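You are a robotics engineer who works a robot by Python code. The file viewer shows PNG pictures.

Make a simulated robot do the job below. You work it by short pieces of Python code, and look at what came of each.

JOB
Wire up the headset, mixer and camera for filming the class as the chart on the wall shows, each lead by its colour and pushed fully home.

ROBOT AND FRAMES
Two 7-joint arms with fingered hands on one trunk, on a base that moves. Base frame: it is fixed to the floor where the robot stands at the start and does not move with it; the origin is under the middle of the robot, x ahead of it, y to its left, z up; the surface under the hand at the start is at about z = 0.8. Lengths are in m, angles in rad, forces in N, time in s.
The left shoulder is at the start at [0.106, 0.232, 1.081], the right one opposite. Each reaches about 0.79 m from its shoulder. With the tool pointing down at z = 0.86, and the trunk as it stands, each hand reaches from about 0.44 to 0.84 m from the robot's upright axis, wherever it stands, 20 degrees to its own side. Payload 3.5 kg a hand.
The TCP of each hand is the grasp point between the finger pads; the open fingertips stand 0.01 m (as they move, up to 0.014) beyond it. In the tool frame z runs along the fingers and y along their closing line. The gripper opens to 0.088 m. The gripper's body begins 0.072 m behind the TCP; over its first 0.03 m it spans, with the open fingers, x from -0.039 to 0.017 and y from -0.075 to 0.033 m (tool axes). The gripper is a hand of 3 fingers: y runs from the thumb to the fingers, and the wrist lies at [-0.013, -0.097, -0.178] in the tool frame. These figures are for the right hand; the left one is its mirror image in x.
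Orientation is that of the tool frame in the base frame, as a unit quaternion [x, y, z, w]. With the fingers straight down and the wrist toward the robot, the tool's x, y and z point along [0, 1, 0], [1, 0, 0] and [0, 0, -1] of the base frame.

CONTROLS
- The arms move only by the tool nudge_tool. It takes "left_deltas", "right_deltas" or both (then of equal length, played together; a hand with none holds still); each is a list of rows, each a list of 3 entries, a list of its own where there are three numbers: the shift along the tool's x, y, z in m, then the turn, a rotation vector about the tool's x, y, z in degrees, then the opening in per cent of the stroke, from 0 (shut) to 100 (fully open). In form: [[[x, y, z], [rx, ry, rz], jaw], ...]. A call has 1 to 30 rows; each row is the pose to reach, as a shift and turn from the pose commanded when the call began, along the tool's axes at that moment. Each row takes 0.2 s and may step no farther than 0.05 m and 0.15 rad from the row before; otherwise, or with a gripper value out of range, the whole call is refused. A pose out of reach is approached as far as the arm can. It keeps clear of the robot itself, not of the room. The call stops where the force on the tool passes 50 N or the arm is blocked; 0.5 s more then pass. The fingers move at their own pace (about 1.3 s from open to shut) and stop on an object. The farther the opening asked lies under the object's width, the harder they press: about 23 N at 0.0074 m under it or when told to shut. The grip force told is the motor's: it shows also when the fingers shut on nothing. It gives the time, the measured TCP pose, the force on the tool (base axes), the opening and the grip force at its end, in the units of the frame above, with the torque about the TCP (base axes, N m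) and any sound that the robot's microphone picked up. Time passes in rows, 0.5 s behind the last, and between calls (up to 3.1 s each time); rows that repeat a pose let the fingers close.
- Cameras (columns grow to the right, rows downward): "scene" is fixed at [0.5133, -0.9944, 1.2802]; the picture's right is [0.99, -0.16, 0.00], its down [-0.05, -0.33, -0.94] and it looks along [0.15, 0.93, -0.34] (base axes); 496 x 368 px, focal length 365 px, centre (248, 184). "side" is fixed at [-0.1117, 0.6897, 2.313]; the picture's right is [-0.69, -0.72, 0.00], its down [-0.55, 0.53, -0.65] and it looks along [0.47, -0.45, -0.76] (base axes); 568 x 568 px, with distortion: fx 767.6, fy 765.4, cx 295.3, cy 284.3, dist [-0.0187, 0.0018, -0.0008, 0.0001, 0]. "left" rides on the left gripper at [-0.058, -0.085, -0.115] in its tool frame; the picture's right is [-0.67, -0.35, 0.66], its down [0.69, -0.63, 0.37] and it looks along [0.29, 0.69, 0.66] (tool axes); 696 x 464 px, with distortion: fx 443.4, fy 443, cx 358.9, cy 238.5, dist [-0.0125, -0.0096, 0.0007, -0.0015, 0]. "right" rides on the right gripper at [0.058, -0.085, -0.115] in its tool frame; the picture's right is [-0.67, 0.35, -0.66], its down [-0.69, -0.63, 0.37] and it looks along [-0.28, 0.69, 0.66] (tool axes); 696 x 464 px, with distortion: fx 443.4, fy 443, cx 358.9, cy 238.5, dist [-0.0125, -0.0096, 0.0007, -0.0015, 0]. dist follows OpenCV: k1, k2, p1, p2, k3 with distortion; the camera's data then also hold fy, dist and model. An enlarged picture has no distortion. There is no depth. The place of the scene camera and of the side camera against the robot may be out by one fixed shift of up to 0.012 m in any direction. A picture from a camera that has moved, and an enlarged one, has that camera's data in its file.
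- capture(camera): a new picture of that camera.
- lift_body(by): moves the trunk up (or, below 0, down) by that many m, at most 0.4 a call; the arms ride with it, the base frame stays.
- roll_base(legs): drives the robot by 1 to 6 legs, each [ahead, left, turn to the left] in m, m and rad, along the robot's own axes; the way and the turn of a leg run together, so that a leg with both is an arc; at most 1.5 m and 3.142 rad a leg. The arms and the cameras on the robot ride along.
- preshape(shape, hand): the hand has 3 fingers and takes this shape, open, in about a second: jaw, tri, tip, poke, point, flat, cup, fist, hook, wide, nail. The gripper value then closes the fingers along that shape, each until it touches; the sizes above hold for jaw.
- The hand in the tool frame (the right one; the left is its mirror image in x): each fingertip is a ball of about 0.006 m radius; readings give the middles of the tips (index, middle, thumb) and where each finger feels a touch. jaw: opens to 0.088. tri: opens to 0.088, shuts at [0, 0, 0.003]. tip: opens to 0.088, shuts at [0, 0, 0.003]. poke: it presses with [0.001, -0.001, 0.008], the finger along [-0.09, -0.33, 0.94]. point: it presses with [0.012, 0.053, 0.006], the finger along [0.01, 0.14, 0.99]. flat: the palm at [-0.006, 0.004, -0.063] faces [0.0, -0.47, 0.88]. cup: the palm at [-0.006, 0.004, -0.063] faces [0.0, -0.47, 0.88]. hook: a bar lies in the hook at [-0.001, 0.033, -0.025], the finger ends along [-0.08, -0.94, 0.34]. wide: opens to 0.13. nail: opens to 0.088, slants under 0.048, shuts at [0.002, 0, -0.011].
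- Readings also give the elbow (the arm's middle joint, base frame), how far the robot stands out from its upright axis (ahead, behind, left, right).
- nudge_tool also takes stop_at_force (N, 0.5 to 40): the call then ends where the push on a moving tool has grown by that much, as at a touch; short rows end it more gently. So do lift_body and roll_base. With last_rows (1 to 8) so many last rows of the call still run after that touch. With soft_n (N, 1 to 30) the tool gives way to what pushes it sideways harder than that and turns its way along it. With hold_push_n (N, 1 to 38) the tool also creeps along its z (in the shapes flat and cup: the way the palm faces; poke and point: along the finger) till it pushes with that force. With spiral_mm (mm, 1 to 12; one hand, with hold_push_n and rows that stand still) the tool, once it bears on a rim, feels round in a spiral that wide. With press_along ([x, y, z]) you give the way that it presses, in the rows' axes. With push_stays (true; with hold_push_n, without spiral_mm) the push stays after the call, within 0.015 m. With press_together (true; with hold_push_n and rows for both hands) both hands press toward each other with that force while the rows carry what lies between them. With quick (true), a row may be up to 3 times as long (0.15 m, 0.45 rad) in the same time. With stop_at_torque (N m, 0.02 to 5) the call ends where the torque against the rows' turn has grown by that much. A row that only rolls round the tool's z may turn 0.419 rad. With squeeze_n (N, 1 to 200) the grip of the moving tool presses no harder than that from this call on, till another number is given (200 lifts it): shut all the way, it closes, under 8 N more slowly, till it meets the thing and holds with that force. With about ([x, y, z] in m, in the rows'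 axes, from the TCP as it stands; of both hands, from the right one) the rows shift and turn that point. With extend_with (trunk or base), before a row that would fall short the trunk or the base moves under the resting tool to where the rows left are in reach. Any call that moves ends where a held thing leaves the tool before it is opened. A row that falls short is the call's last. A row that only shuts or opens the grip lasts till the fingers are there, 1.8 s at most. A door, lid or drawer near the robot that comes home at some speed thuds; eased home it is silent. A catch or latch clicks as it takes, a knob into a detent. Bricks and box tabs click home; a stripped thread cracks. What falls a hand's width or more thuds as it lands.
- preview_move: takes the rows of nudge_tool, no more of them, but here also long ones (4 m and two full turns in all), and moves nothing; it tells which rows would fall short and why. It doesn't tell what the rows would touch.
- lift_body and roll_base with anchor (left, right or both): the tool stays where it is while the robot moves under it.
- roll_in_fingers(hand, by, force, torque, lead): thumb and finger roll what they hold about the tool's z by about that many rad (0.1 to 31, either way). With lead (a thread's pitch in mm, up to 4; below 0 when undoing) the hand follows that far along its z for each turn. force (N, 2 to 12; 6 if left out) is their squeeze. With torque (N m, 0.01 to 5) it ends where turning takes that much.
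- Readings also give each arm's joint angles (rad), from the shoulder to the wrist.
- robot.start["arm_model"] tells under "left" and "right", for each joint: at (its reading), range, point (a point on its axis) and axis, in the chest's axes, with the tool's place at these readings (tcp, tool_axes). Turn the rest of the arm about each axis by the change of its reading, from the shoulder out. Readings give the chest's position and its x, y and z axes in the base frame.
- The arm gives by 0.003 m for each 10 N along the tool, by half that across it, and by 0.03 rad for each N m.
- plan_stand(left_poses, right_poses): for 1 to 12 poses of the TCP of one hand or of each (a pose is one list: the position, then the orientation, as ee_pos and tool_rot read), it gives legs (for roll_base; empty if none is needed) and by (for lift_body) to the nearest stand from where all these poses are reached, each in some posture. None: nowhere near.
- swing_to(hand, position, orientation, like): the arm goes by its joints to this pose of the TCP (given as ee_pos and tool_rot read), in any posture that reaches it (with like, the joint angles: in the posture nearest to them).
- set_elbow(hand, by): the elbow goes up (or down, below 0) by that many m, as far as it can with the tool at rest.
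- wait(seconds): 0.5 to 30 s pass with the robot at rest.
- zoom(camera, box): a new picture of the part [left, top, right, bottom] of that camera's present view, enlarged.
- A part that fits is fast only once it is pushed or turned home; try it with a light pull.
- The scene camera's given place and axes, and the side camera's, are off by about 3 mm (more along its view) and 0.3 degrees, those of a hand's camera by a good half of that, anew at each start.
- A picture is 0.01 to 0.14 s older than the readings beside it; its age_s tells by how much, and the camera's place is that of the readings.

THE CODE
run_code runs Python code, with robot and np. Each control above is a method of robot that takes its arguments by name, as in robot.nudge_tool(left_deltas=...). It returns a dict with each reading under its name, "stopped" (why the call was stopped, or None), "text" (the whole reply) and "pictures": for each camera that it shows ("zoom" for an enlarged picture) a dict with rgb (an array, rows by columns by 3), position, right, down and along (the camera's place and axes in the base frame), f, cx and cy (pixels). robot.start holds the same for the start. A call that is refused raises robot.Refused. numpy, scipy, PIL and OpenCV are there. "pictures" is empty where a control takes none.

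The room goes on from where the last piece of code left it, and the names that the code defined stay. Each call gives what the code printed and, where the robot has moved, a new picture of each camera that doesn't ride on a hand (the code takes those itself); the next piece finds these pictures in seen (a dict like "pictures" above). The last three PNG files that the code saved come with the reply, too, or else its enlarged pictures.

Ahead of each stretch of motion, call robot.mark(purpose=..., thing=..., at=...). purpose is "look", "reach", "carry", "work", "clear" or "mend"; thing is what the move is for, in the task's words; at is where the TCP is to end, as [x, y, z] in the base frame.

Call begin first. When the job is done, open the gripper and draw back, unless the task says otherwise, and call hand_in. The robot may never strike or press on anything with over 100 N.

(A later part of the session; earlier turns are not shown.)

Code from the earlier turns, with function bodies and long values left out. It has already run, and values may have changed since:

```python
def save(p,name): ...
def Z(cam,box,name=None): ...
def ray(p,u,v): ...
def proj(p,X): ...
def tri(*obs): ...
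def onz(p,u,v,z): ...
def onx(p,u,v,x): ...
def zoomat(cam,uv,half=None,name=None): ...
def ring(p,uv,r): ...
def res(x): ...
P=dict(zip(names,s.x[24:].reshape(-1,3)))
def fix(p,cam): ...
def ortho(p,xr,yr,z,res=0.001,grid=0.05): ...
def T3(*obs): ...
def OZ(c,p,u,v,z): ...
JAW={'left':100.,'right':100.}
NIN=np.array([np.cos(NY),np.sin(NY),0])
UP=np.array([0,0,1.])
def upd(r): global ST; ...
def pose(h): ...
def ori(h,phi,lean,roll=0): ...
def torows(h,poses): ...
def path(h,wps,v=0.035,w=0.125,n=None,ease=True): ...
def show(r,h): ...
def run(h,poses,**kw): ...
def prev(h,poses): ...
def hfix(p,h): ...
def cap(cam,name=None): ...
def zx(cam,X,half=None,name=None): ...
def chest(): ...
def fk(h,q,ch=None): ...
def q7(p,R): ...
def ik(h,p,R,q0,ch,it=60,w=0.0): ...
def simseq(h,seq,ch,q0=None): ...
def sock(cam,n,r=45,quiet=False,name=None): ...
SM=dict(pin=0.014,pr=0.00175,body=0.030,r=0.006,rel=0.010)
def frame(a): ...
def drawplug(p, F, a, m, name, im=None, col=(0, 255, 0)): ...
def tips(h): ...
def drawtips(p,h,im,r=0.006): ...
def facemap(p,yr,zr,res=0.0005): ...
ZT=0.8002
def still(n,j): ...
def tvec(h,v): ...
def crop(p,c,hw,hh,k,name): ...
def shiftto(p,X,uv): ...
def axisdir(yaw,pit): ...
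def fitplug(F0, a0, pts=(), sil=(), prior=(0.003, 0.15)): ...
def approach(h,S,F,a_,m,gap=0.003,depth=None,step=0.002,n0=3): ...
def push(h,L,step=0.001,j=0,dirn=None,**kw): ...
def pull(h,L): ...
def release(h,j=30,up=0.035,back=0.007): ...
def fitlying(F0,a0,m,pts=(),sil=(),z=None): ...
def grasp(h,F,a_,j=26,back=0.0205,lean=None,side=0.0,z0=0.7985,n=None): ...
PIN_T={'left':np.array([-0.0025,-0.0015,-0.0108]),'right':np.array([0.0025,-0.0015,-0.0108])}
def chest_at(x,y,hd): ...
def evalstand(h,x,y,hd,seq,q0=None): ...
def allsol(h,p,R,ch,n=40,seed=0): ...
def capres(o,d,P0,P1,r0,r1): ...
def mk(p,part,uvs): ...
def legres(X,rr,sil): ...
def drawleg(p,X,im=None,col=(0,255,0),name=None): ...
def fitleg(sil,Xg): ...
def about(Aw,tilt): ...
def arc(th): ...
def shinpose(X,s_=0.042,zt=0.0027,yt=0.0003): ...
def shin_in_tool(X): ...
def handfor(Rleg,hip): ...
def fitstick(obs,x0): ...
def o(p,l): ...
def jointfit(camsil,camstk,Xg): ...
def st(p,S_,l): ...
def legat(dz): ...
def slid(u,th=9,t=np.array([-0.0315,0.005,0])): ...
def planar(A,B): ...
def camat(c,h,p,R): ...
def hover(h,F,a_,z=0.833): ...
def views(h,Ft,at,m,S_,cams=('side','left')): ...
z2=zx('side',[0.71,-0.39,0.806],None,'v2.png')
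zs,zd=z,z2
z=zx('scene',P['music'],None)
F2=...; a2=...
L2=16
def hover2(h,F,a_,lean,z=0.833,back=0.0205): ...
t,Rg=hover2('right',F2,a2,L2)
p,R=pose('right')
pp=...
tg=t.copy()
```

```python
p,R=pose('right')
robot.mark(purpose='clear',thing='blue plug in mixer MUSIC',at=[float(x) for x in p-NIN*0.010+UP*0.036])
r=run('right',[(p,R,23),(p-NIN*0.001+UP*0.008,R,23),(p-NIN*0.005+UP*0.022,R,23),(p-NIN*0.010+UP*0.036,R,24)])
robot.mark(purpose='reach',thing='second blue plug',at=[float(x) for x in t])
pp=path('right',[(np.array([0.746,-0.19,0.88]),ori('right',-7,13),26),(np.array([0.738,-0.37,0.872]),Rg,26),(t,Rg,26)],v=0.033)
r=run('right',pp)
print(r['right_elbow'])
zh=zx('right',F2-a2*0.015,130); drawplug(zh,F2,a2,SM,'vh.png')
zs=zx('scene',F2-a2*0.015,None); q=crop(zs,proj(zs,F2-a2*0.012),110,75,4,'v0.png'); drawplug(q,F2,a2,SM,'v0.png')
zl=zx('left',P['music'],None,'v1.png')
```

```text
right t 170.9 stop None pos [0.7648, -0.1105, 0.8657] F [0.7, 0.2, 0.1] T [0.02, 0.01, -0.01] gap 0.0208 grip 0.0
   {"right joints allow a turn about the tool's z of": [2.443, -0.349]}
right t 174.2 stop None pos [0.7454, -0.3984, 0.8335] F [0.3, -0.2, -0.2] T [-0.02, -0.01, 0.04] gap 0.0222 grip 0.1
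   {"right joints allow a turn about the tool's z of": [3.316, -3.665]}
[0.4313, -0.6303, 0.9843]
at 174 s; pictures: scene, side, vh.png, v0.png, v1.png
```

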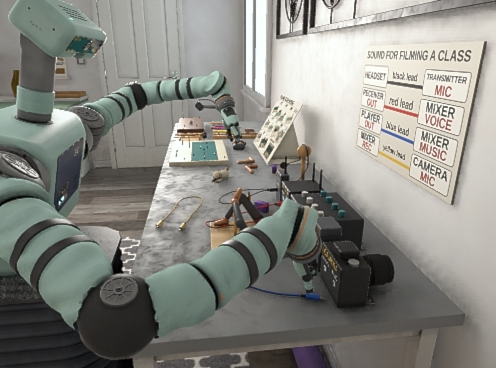

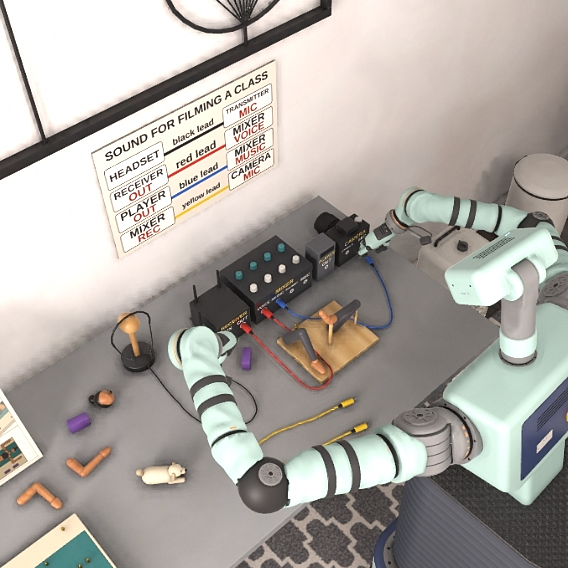

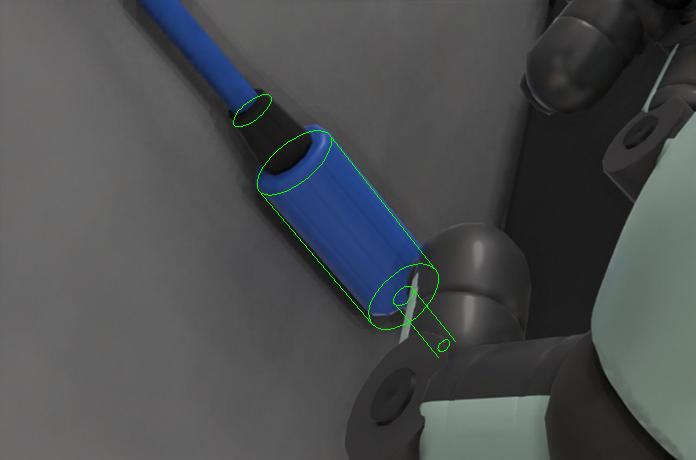

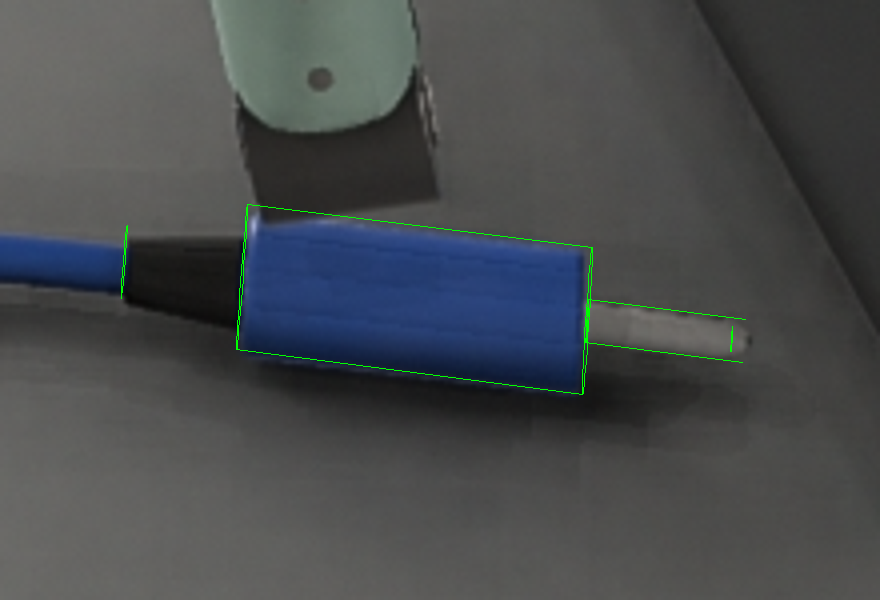

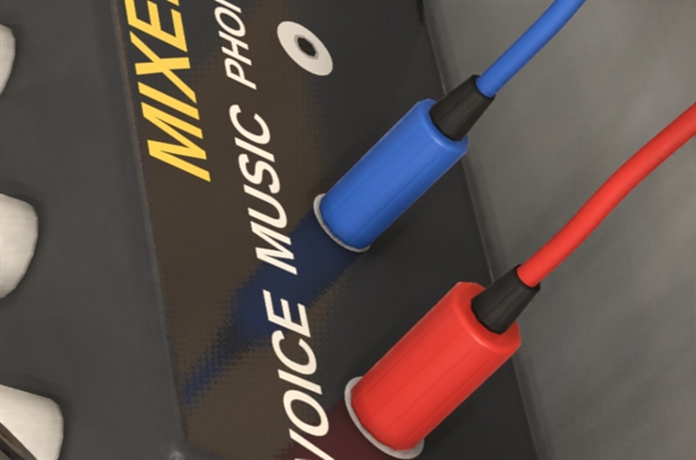

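```python
lp0=zx('left',P['player'],None,'v1.png'); print(proj(lp0,P['player']))
robot.mark(purpose='reach',thing='second blue plug',at=[float(t[0]),float(t[1]),0.799])
Gp=grasp('right',F2,a2,j=26,back=0.0195,lean=L2)
zh=zx('right',F2-a2*0.015,110); drawplug(zh,F2,a2,SM,'vh.png')
zs=zx('scene',F2-a2*0.015,None); q=crop(zs,proj(zs,F2-a2*0.012),110,75,4,'v0.png'); drawplug(q,F2,a2,SM,'v0.png')
```

```text
[347.2795 231.4055]
right t 175.3 stop None pos [0.7478, -0.4001, 0.7967] F [0.4, 0.9, -0.7] T [0.0, 0.02, -0.05] gap 0.0222 grip 0.0
   {"right joints allow a turn about the tool's z of": [3.491, -3.665]}
right t 177.0 stop None pos [0.7481, -0.3996, 0.7974] F [1.4, 1.9, 3.1] T [0.02, 0.01, -0.01] gap 0.0137 grip 0.1
   {'left_mean force': [-0.19, -0.08, 0.31], 'right_mean force': [0.71, 0.48, 2.61], 'right_touch': [[0.006, 0.0071, -0.0056], None, [0.0049, -0.0079, -0.0075]], "right joints allow a turn about the tool's z of": [3.491, -3.665]}
[[0.0022, 0.011, -0.0112], [-0.0072, -0.0029, -0.0393], [0.002, -0.013, -0.011]]
at 177 s; pictures: scene, side, v1.png, vh.png, v0.png
```

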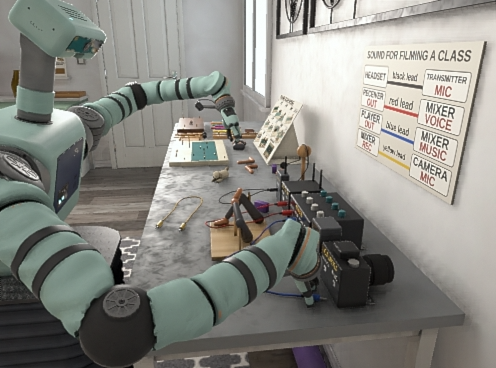

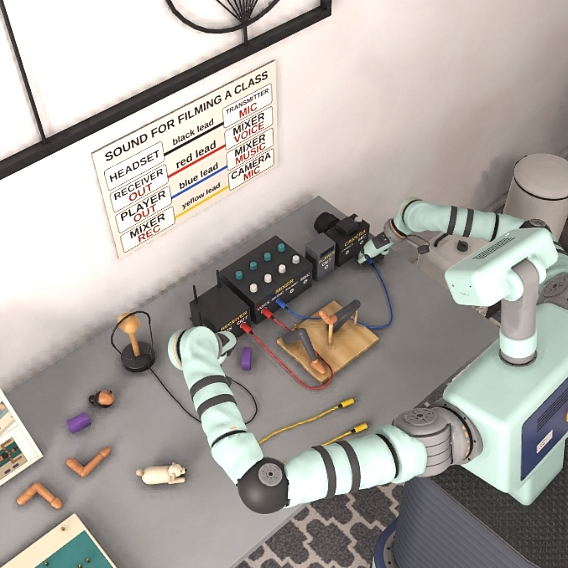

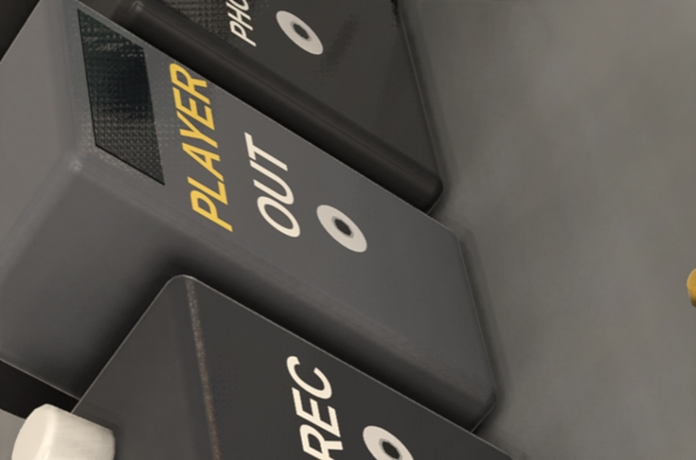

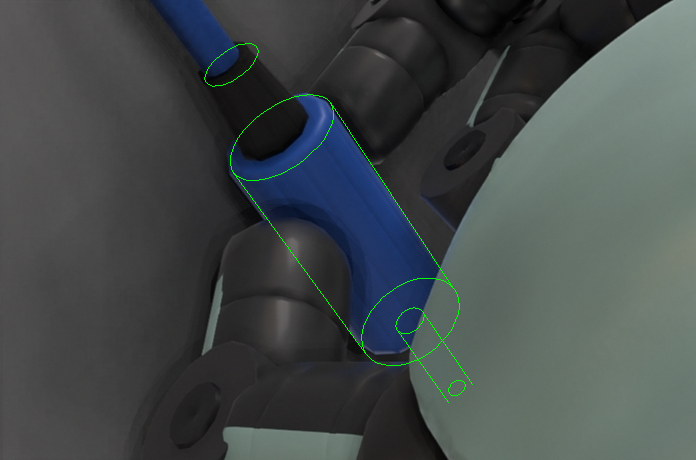

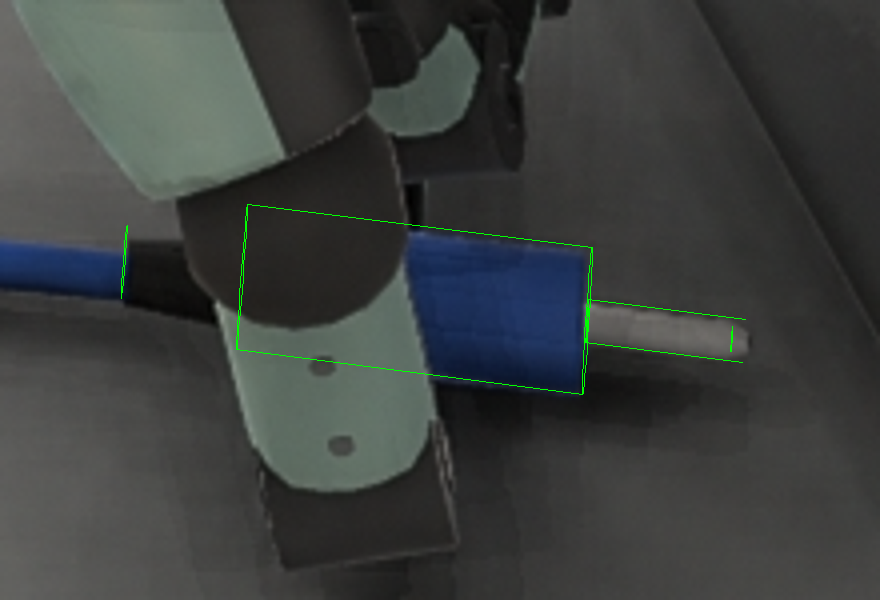

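```python
p,R=pose('right'); FtB=R.inv().apply(F2-p); atB=R.inv().apply(a2); print(FtB,atB)
Rr=ori('right',-1.5,L2)
tp=P['player']-NIN*(0.013+0.009)-Rr.apply(FtB); print(tp)
robot.mark(purpose='carry',thing='second blue plug to player OUT',at=[float(x) for x in tp])
r=run('right',[(p,R,0),(p+UP*0.004,R,0),(p+UP*0.012,R,0),(p+UP*0.02,R,0)],squeeze_n=20)
print(r['right_fingertips'])
p1,R1=pose('right'); Fw=p1+R1.apply(FtB); aw=R1.apply(atB)
zh=zx('right',Fw-aw*0.015,110); drawplug(zh,Fw,aw,SM,'vh.png')
zs=zx('scene',Fw-aw*0.015,None); q=crop(zs,proj(zs,Fw-aw*0.012),110,75,4,'v0.png'); drawplug(q,Fw,aw,SM,'v0.png')
```

```text
[-0.0166 -0.0019 -0.0045] [-0.9625  0.0036  0.2713]
[ 0.7536 -0.2763  0.8303]
right t 178.3 stop None pos [0.7478, -0.3995, 0.8153] F [0.2, 0.5, -0.4] T [-0.01, -0.01, -0.02] gap 0.0072 grip 9.5
   {'right_touch': [[0.0024, 0.0037, -0.0099], None, [0.0033, -0.0072, -0.0106]], "right joints allow a turn about the tool's z of": [3.491, -3.665]}
[[0.0042, 0.0084, -0.0106], [-0.007, -0.0028, -0.0474], [0.0014, -0.0108, -0.0115]]
at 178 s; pictures: scene, side, vh.png, v0.png
```

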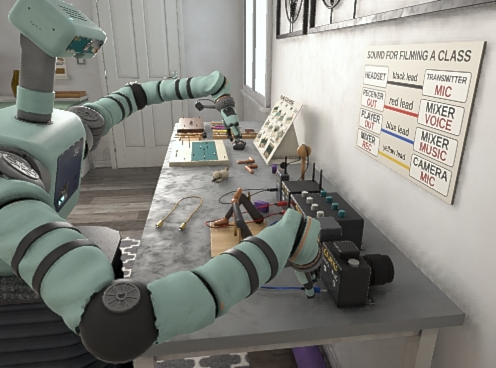

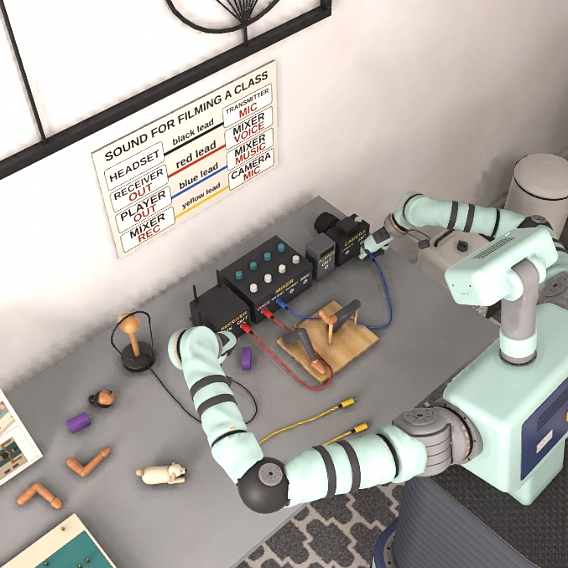

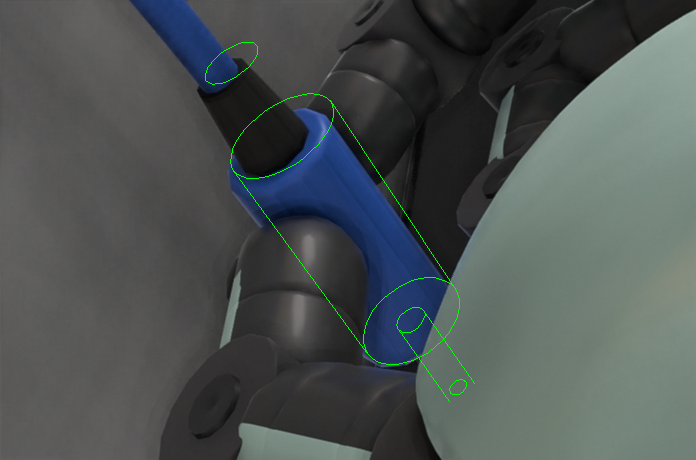

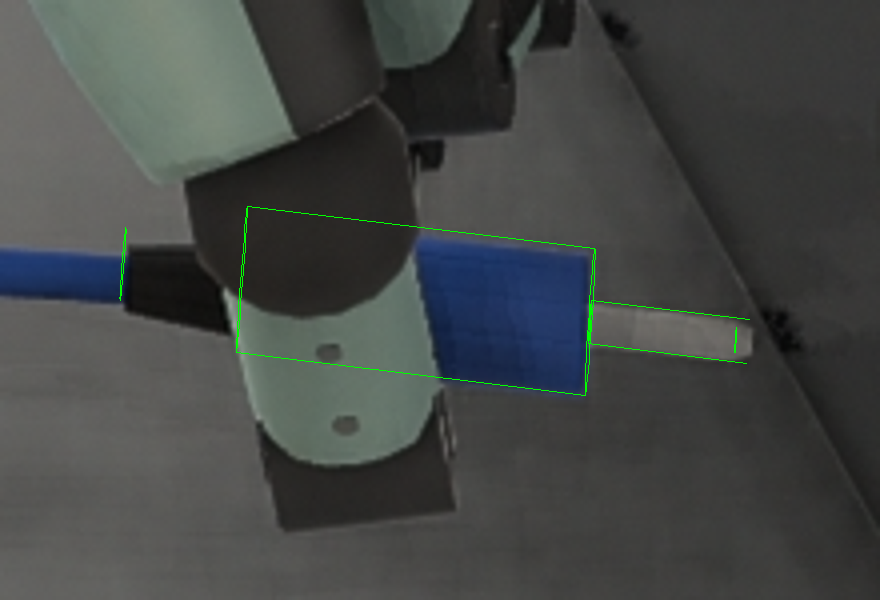

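```python
pp=path('right',[(np.array([0.745,-0.385,0.829]),ori('right',-17,L2),0),(np.array([0.747,-0.30,0.831]),Rr,0),(tp,Rr,0)],v=0.024)
print(len(pp))
r=run('right',pp); print(r['right_elbow'])
Fw,aw,out=views('right',FtB,atB,SM,P['player'],cams=('scene','left'))
```

```text
7
right t 180.8 stop None pos [0.7541, -0.2767, 0.8297] F [0.5, -0.3, 0.4] T [-0.03, -0.01, 0.0] gap 0.0062 grip 9.0
   {'right_touch': [[0.0011, 0.0043, -0.0099], None, [0.0019, -0.0068, -0.0105]], "right joints allow a turn about the tool's z of": [3.316, -1.571]}
[0.4848, -0.5478, 0.9692]
scene socket [627. 282.] tip [543. 294.] front [413. 304.] end [ 21. 334.]
left socket [336. 432.] tip [386. 373.] front [459. 281.] end [690. -12.]
at 181 s; pictures: scene, side, vh.png, v0.png, v1.png
```

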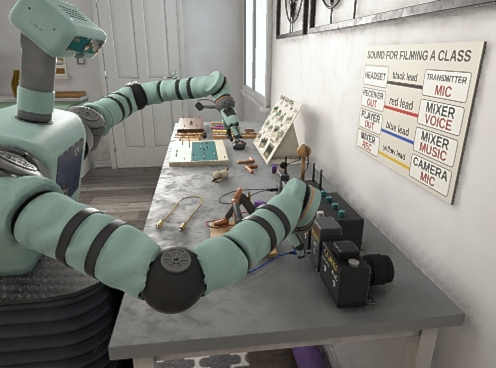

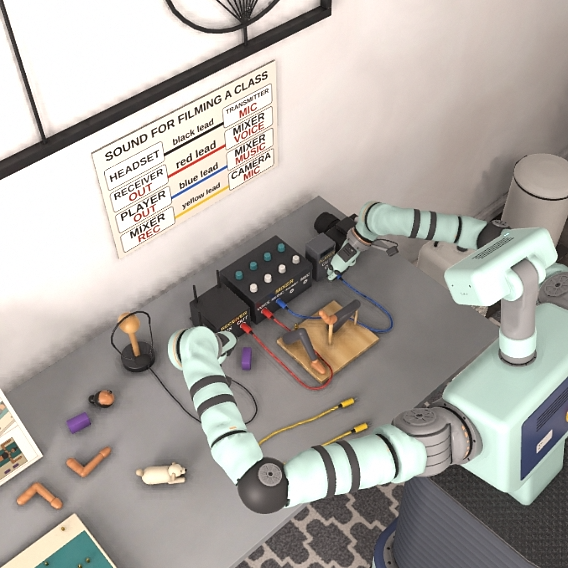

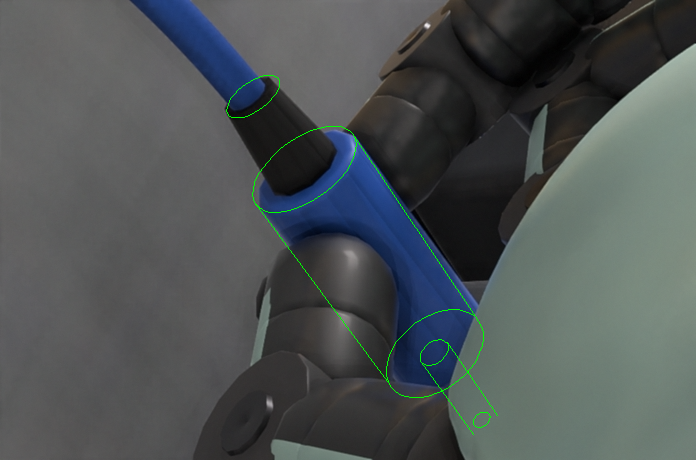

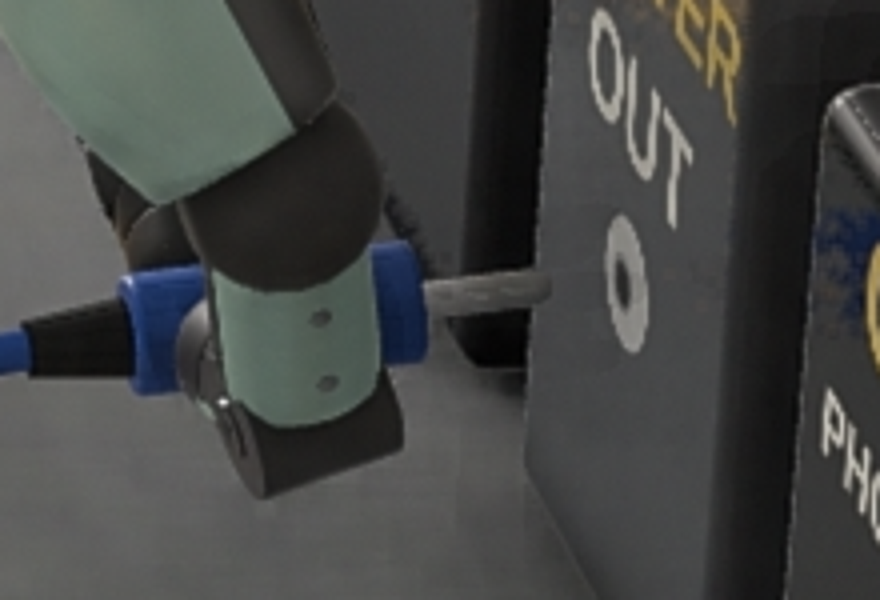

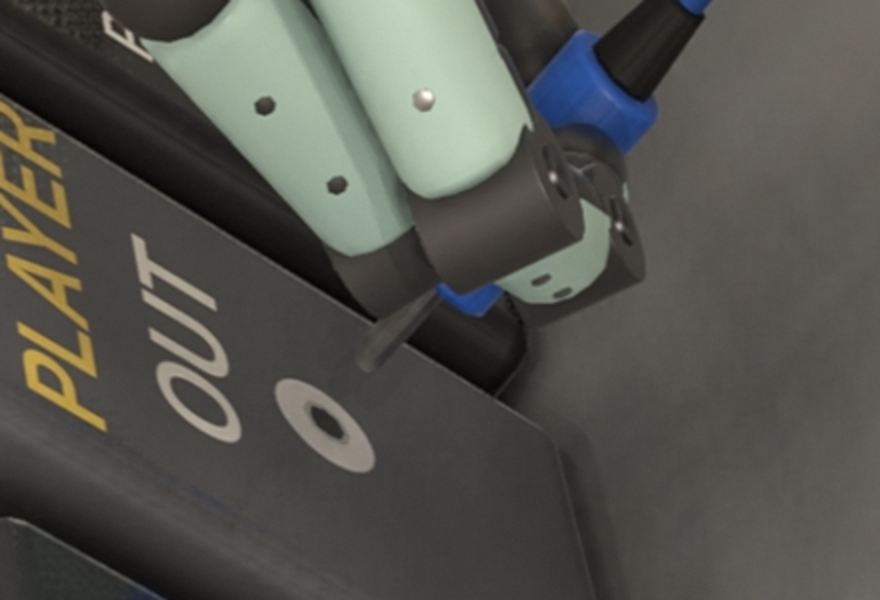

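```python
vh,cs,lc=out
S=P['player']
cs2=shiftto(cs,S,(626,284)); lc2=shiftto(lc,S,(325,425))
pts=[(lc2,364,368,0.013,0.0003),(lc2,692,0,-0.039,0.001),(vh,250,98,-0.039,0.0008),(cs2,552,286,0.013,0.0003),(cs2,416,300,0.0,0.0005),(cs2,24,351,-0.039,0.0005)]
sil=[(vh,357,143,0.006,0.001),(vh,477,305,0.006,0.001),(vh,257,205,0.006,0.001),(vh,286,243,0.006,0.001)]
Ff,af=fitplug(Fw,aw,pts,sil)
print((Ff+af*0.013-S)*1000)
drawplug(lc2,Ff,af,SM,'a.png'); drawplug(cs2,Ff,af,SM,'b.png'); drawplug(vh,Ff,af,SM,'c.png')
pp,home=approach('right',S,Ff,af,SM)
print(home,len(pp))
```

```text
F [ 0.7695 -0.2785  0.8389] yaw -2.3 pitch 3.7 res [ 0.1  0.   0.  -0.1  0.1 -0.3  0.2 -0.3 -0.1 -0.2 -0.3 -0.6  0.3  0.3  0.6 -0.5  0.3  0.3  0.2  0.4 -0.3 -0.2  0.3  0.3 -0.3 -0.1  0.4]
[-7.7577  0.1216  0.5104]
[ 0.7742 -0.2775  0.831 ] 11
at 181 s; pictures: a.png, b.png, c.png
```

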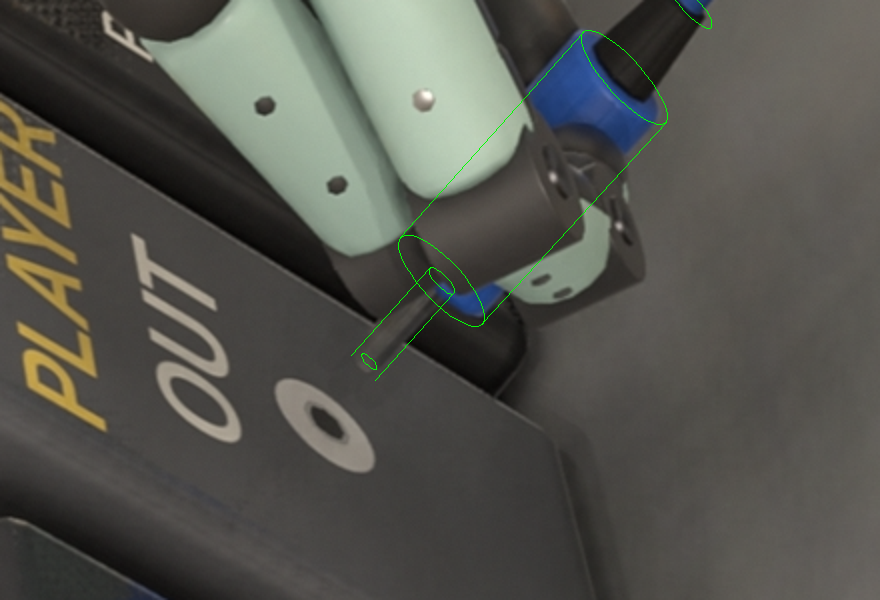

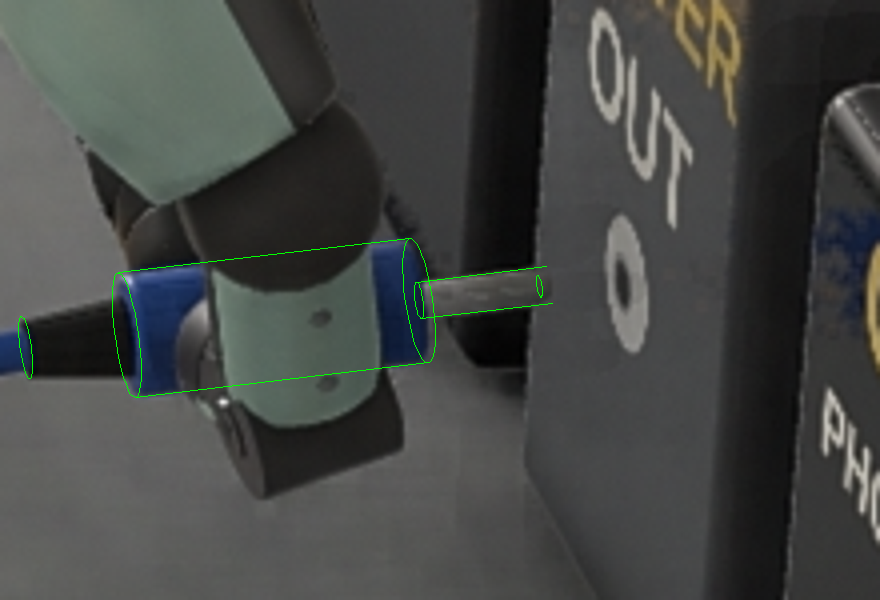

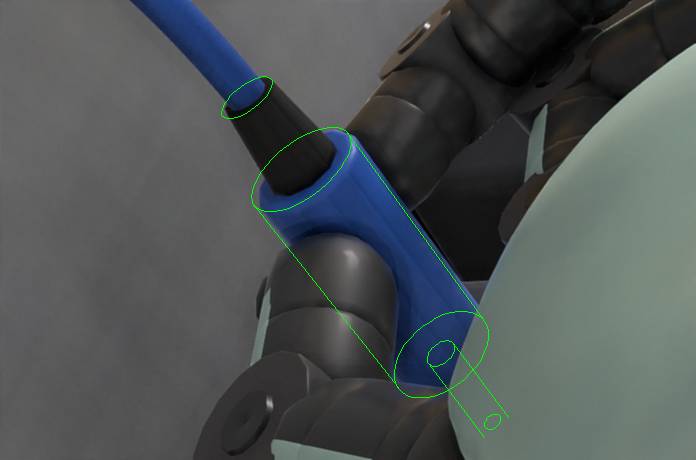

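```python
z=zx('scene',[0.775,-0.279,0.89],None,'a.png')
z3=zx('left',[0.775,-0.279,0.885],90,'b.png')
print(proj(z,[0.7902,-0.279,0.908]),proj(z,[0.7702,-0.279,0.908]))
```

```text
[287.7138 137.2724] [236.9247 140.9043]
at 181 s; pictures: a.png, b.png
```

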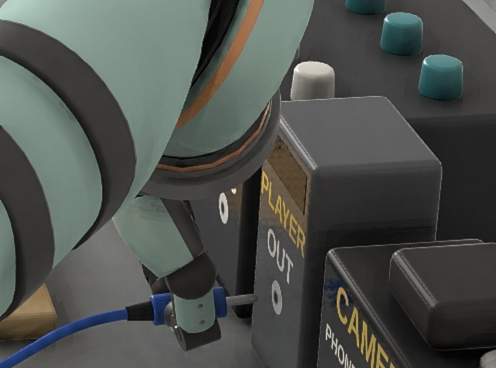

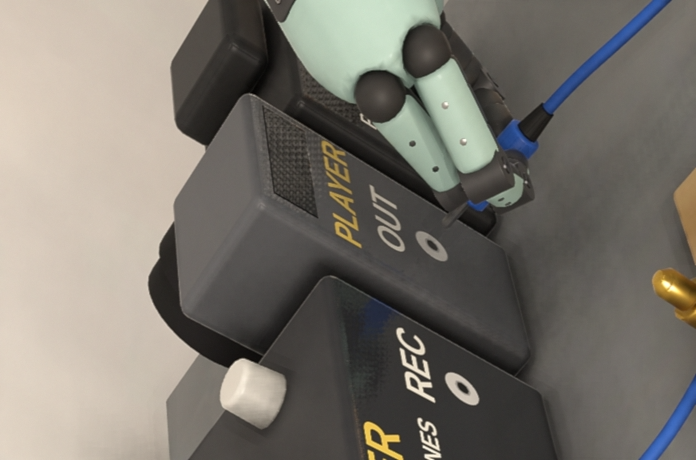

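```python
tip=Ff+af*0.013; a3=axisdir(np.radians(-2.3),np.radians(1.8)); F3=tip-a3*0.013
p,R=pose('right'); FtB=R.inv().apply(Ff-p); atB=R.inv().apply(af)
pp,home=approach('right',S,F3,a3,SM)
robot.mark(purpose='work',thing='blue plug into player OUT',at=[float(x) for x in home])
r=run('right',pp[:-1],stop_at_force=4)
print('left to go',(home-pose('right')[0])@NIN)
Fw,aw,out=views('right',FtB,atB,SM,S,cams=('scene','left'))
```

```text
right t 183.3 stop stopped in row 10 (right hand): the force on the tool changed by as much as was asked; the commanded pose now lies on the row's line, as far along as the tool got pos [0.7674, -0.2765, 0.8306] F [0.9, 0.2, 0.6] T [0.04, 0.01, 0.01] gap 0.0056 grip 15.7
   {'right_touch': [[0.0012, 0.0038, -0.0076], None, [0.0013, -0.0076, -0.0112]], "right joints allow a turn about the tool's z of": [3.316, -1.047], 'stopped in row 10 (right hand)': "the force on the tool changed by as much as was asked; the commanded pose now lies on the row's line, as far along as the tool got"}
left to go 0.007147509361790875
scene socket [487. 306.] tip [543. 294.] front [414. 306.] end [ 24. 344.]
left socket [419. 325.] tip [386. 368.] front [458. 280.] end [687.   3.]
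at 183 s; pictures: scene, side, vh.png, v0.png, v1.png
```

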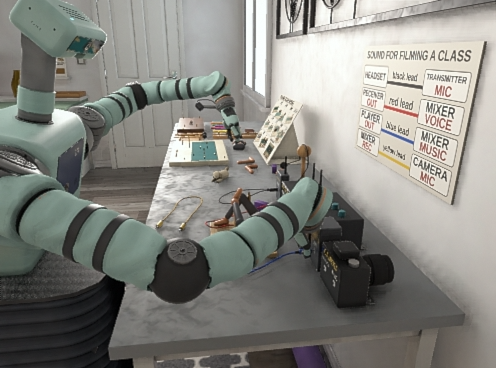

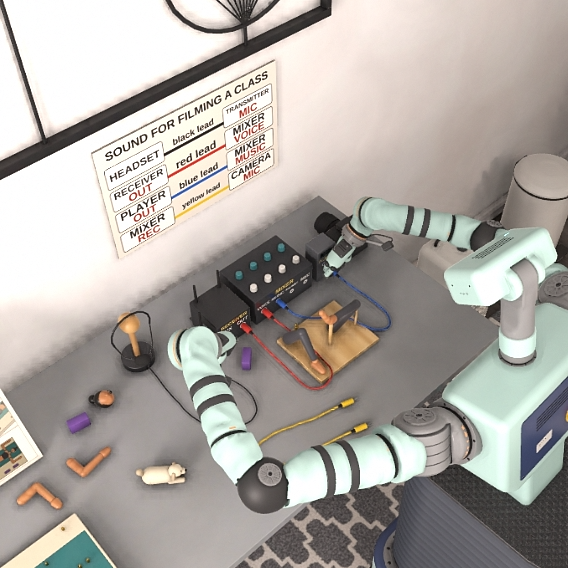

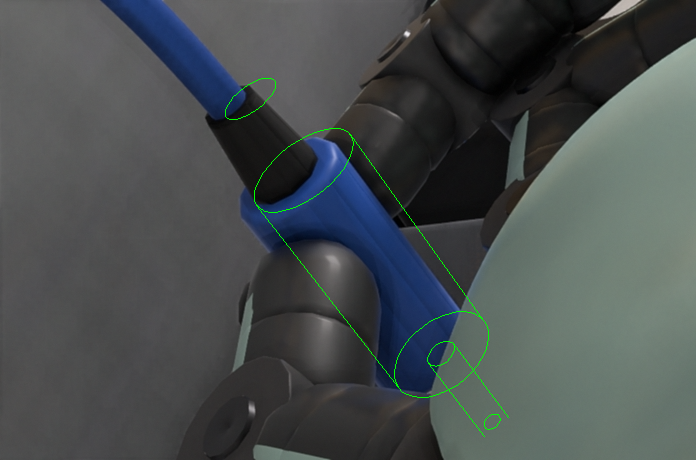

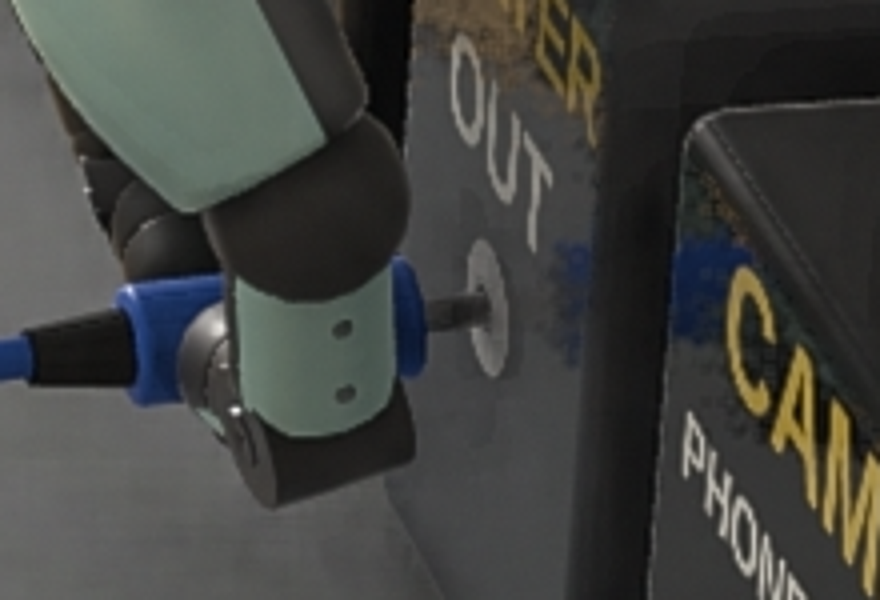

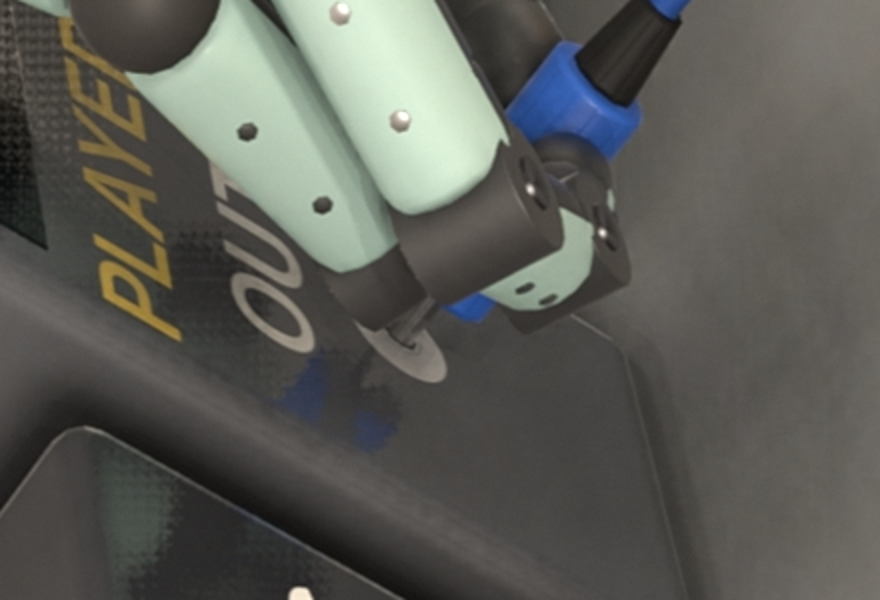

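```python
def heard(r): return [l for l in r['text'].split('\n') if 'heard' in l]
r=push('right',0.015,stop_at_force=16)
print(heard(r))
print('left to go',(home-pose('right')[0])@NIN)
Fw,aw,out=views('right',FtB,atB,SM,S,cams=('scene','left'))
```

```text
right t 186.6 stop None pos [0.7792, -0.276, 0.8307] F [-10.8, 3.8, -1.8] T [-0.01, -0.06, 0.05] gap 0.0067 grip 19.7
   {'right_touch': [[0.0009, 0.0038, -0.0079], None, [0.0037, -0.0074, -0.0111]], "right joints allow a turn about the tool's z of": [3.316, -0.698], 'heard': 'snap'}
['heard: snap']
left to go -0.004635920318039669
scene socket [372. 318.] tip [543. 293.] front [413. 305.] end [ 21. 343.]
left socket [481. 241.] tip [386. 368.] front [457. 282.] end [682.   8.]
at 187 s; pictures: scene, side, vh.png, v0.png, v1.png
```

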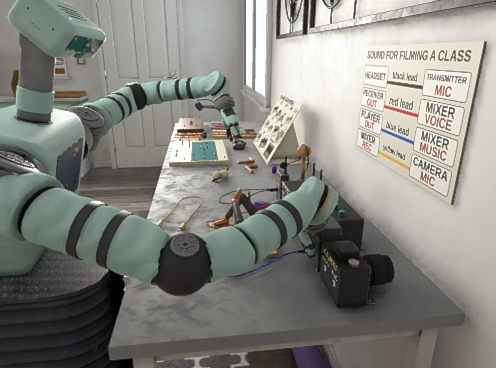

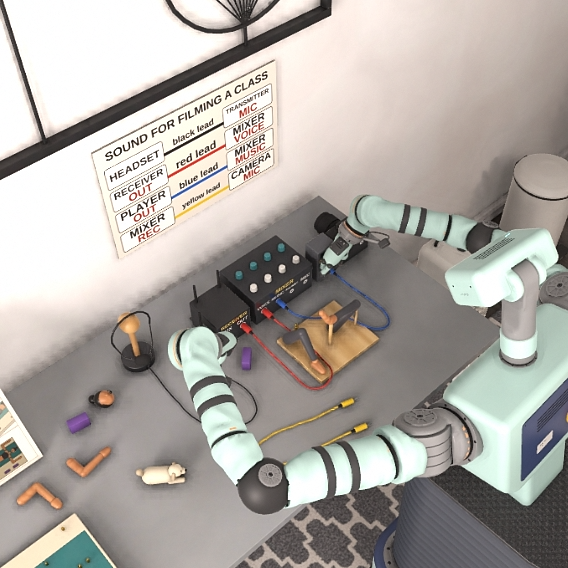

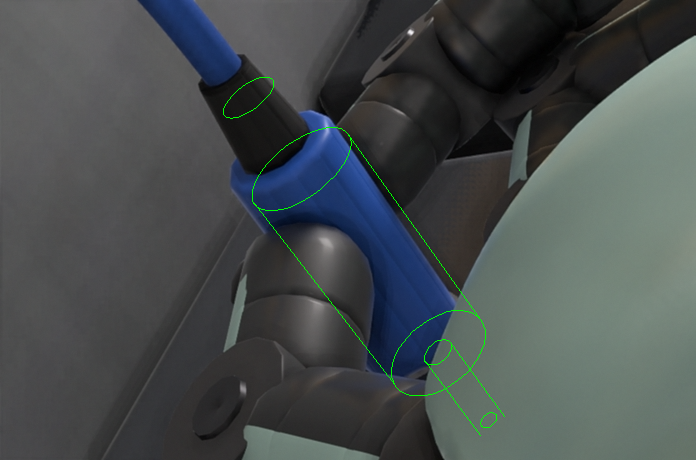

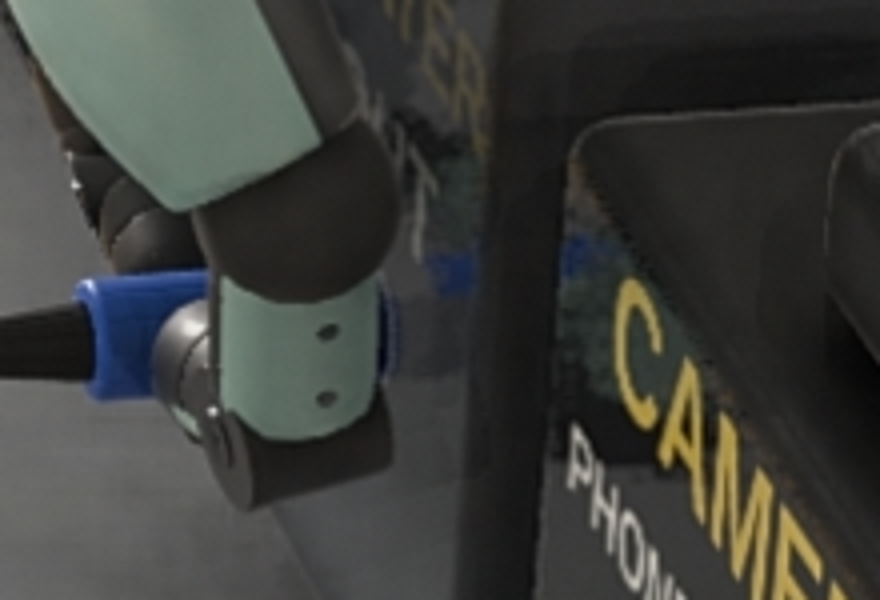

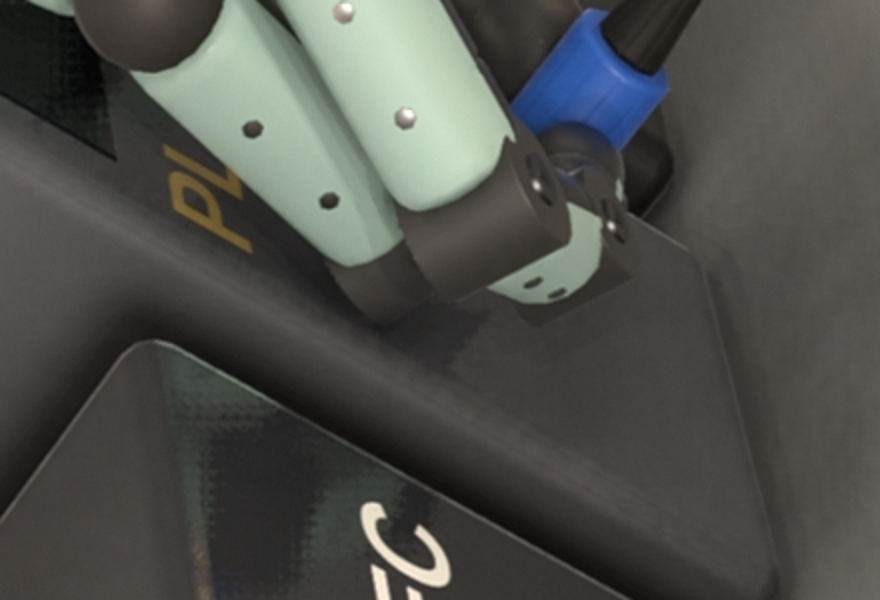

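```python
robot.mark(purpose='work',thing='light pull on blue plug in player OUT',at=[float(x) for x in pose('right')[0]-NIN*0.004])
r=pull('right',0.006)
z=zx('scene',P['player'],None); q=crop(z,proj(z,P['player']),110,75,4,'v0.png')
ys=zx('scene',[0.46,-0.01,0.806],None,'v1.png')
yd=zx('side',[0.45,-0.02,0.806],None,'v2.png')
print(r['text'])
```

```text
right t 187.6 stop None pos [0.7771, -0.2775, 0.8307] F [1.5, 3.4, 0.4] T [-0.06, 0.04, -0.05] gap 0.0059 grip 20.2
   {'left_mean force': [0.41, 0.38, -0.03], 'right_mean force': [1.55, 1.94, 0.89], 'right_touch': [[0.0011, 0.0042, -0.0072], None, [0.0035, -0.0071, -0.0108]], "right joints allow a turn about the tool's z of": [3.316, -0.873]}
time_s: 187.6
left_ee_pos: [0.6608, 0.1647, 0.9918]
left_tool_rot: [0.986, 0.14, 0.087, -0.009]
left_force: [-0.6, 1.0, 0.0]
left_mean force: [0.41, 0.38, -0.03]
left_torque: [-0.02, 0.01, -0.01]
left_finger_gap: 0.0233
left_grasp_force: 0.1
left_shape: nail
left_fingertips: [[-0.0017, 0.0185, -0.0113], [0.0062, -0.0027, -0.0408], [-0.0019, -0.0181, -0.0106]]
left_joint angles: [1.344, 1.637, -0.908, 1.632, 2.601, -1.395, -0.651]
left_elbow: [0.3374, 0.3277, 1.1262]
right_ee_pos: [0.7771, -0.2775, 0.8307]
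right_tool_rot: [0.007, 0.992, 0.0, 0.123]
right_force: [1.5, 3.4, 0.4]
right_mean force: [1.55, 1.94, 0.89]
right_torque: [-0.06, 0.04, -0.05]
right_finger_gap: 0.0059
right_grasp_force: 20.2
right_shape: nail
right_fingertips: [[0.0027, 0.0075, -0.0096], [-0.0074, -0.0016, -0.0492], [0.0027, -0.0118, -0.0111]]
right_touch: [[0.0011, 0.0042, -0.0072], -, [0.0035, -0.0071, -0.0108]]
right_joint angles: [1.311, 0.682, -0.784, 1.183, 1.934, -1.349, -0.689]
right_elbow: [0.4978, -0.5231, 0.976]
right joints allow a turn about the tool's z of: [3.316, -0.873]
trunk travel left (down, up): [-0.151, 0.304]
robot x, y, heading: [0.122, -0.1855, 0.002]
stands out: [0.677, 0.252, 0.578, 0.417]
chest position: [0.1707, -0.1816, 1.0733]
chest axes: [[0.9695, 0.0013, -0.2451], [-0.0017, 1.0, -0.0014], [0.2451, 0.0017, 0.9695]]
at 188 s; pictures: scene, side, v0.png, v1.png, v2.png
```

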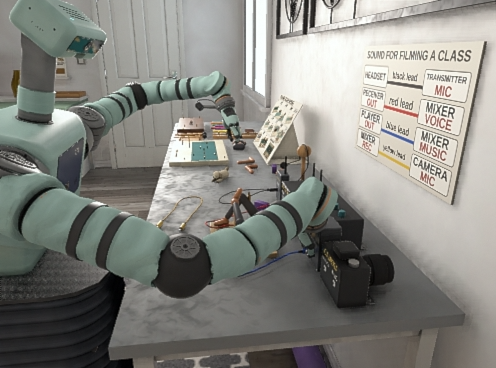

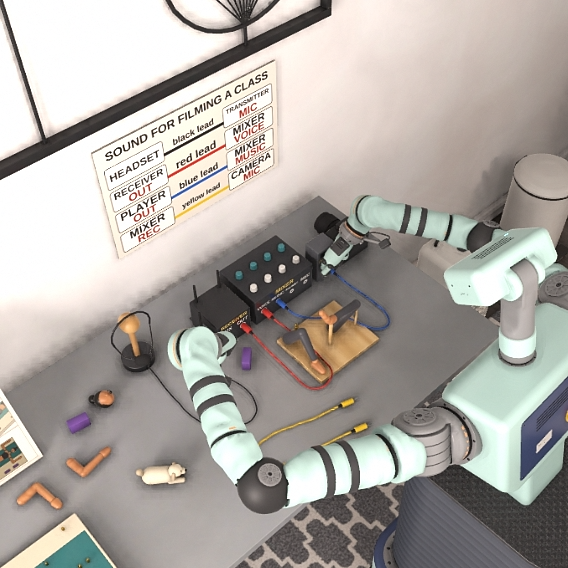

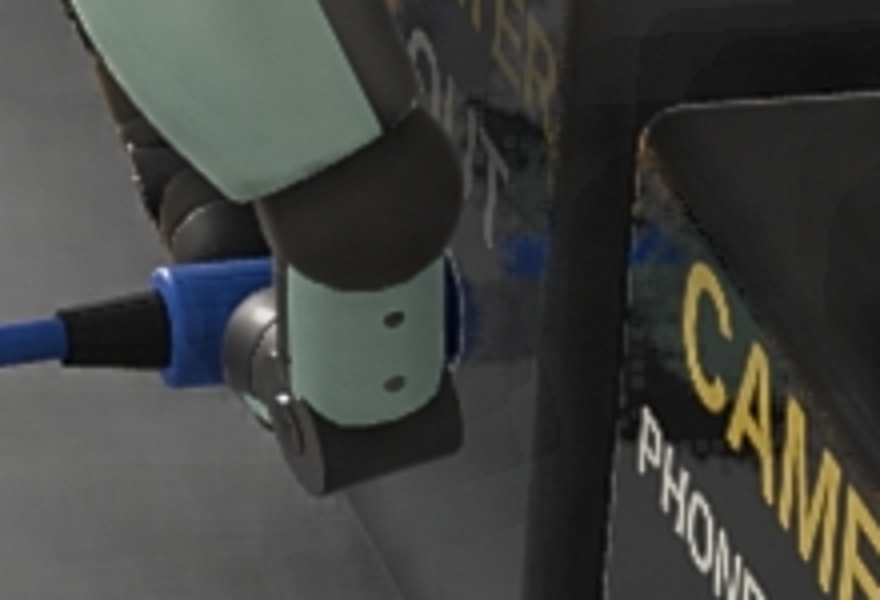

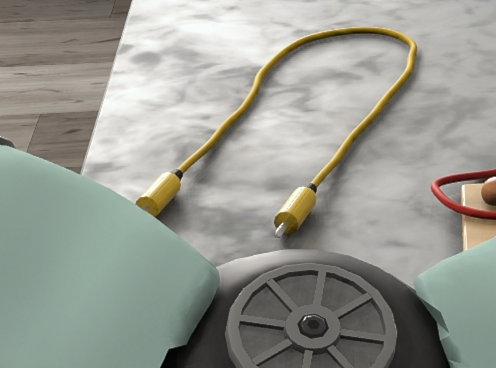

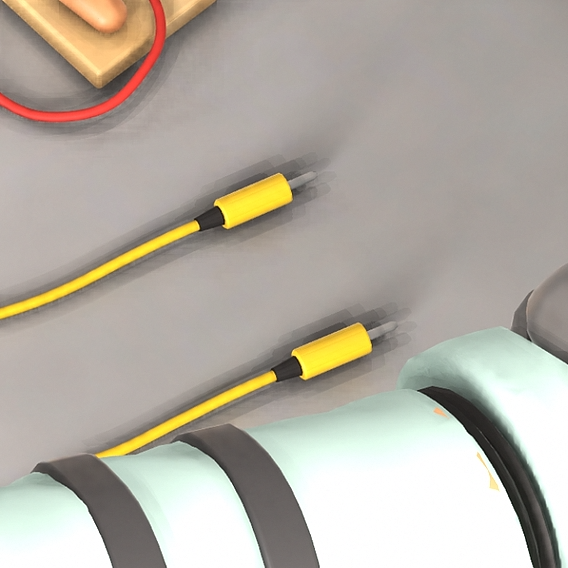

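```python
Y1,aY1=fitlying([0.48,-0.053],axisdir(np.radians(-109),0),SM,pts=[(yd,316,175,0.013,0.0006),(yd,289,187,0,0.0006),(yd,198,222,-0.039,0.0006),(ys,278,235,0.013,0.001),(ys,316,184,-0.039,0.001)])
Y2,aY2=fitlying([0.413,-0.026],axisdir(np.radians(-109),0),SM,pts=[(yd,396,325,0.013,0.0006),(yd,368,337,0,0.0006),(yd,274,374,-0.039,0.0006),(ys,181,171,-0.039,0.001)])
cab=[(181,171),(205,148),(230,120),(250,98),(260,72),(285,48),(320,35),(360,29),(395,33),(413,48),(408,72),(385,100),(355,133),(335,160),(316,184)]
C=np.array([onz(ys,u,v,ZT+0.002) for u,v in cab]); print(C.round(3)); print('len',np.linalg.norm(np.diff(C,axis=0),axis=1).sum())
```

```text
F [ 0.4785 -0.0523] yaw -109.5 res [ 1.1 -0.3  0.5 -0.1  0.9 -0.5 -0.7  0.4 -0.5 -0.8 -0.4 -0.8  0.4 -0.4 -0.9]
F [ 0.4126 -0.0257] yaw -110.2 res [ 0.8 -0.5  0.5 -0.5  0.5 -0.4 -0.2  0.2 -0.2 -0.2 -0.2 -0.4]
[[ 0.426  0.019  0.802]
 [ 0.436  0.045  0.802]
 [ 0.448  0.078  0.802]
 [ 0.457  0.105  0.802]
 [ 0.461  0.141  0.802]
 [ 0.475  0.174  0.802]
 [ 0.494  0.191  0.802]
 [ 0.517  0.196  0.802]
 [ 0.537  0.187  0.802]
 [ 0.546  0.163  0.802]
 [ 0.542  0.128  0.802]
 [ 0.529  0.091  0.802]
 [ 0.512  0.051  0.802]
 [ 0.502  0.02   0.802]
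 [ 0.492 -0.006  0.802]]
len 0.43874434680448626
at 188 s; pictures: none, as the robot has not moved
```

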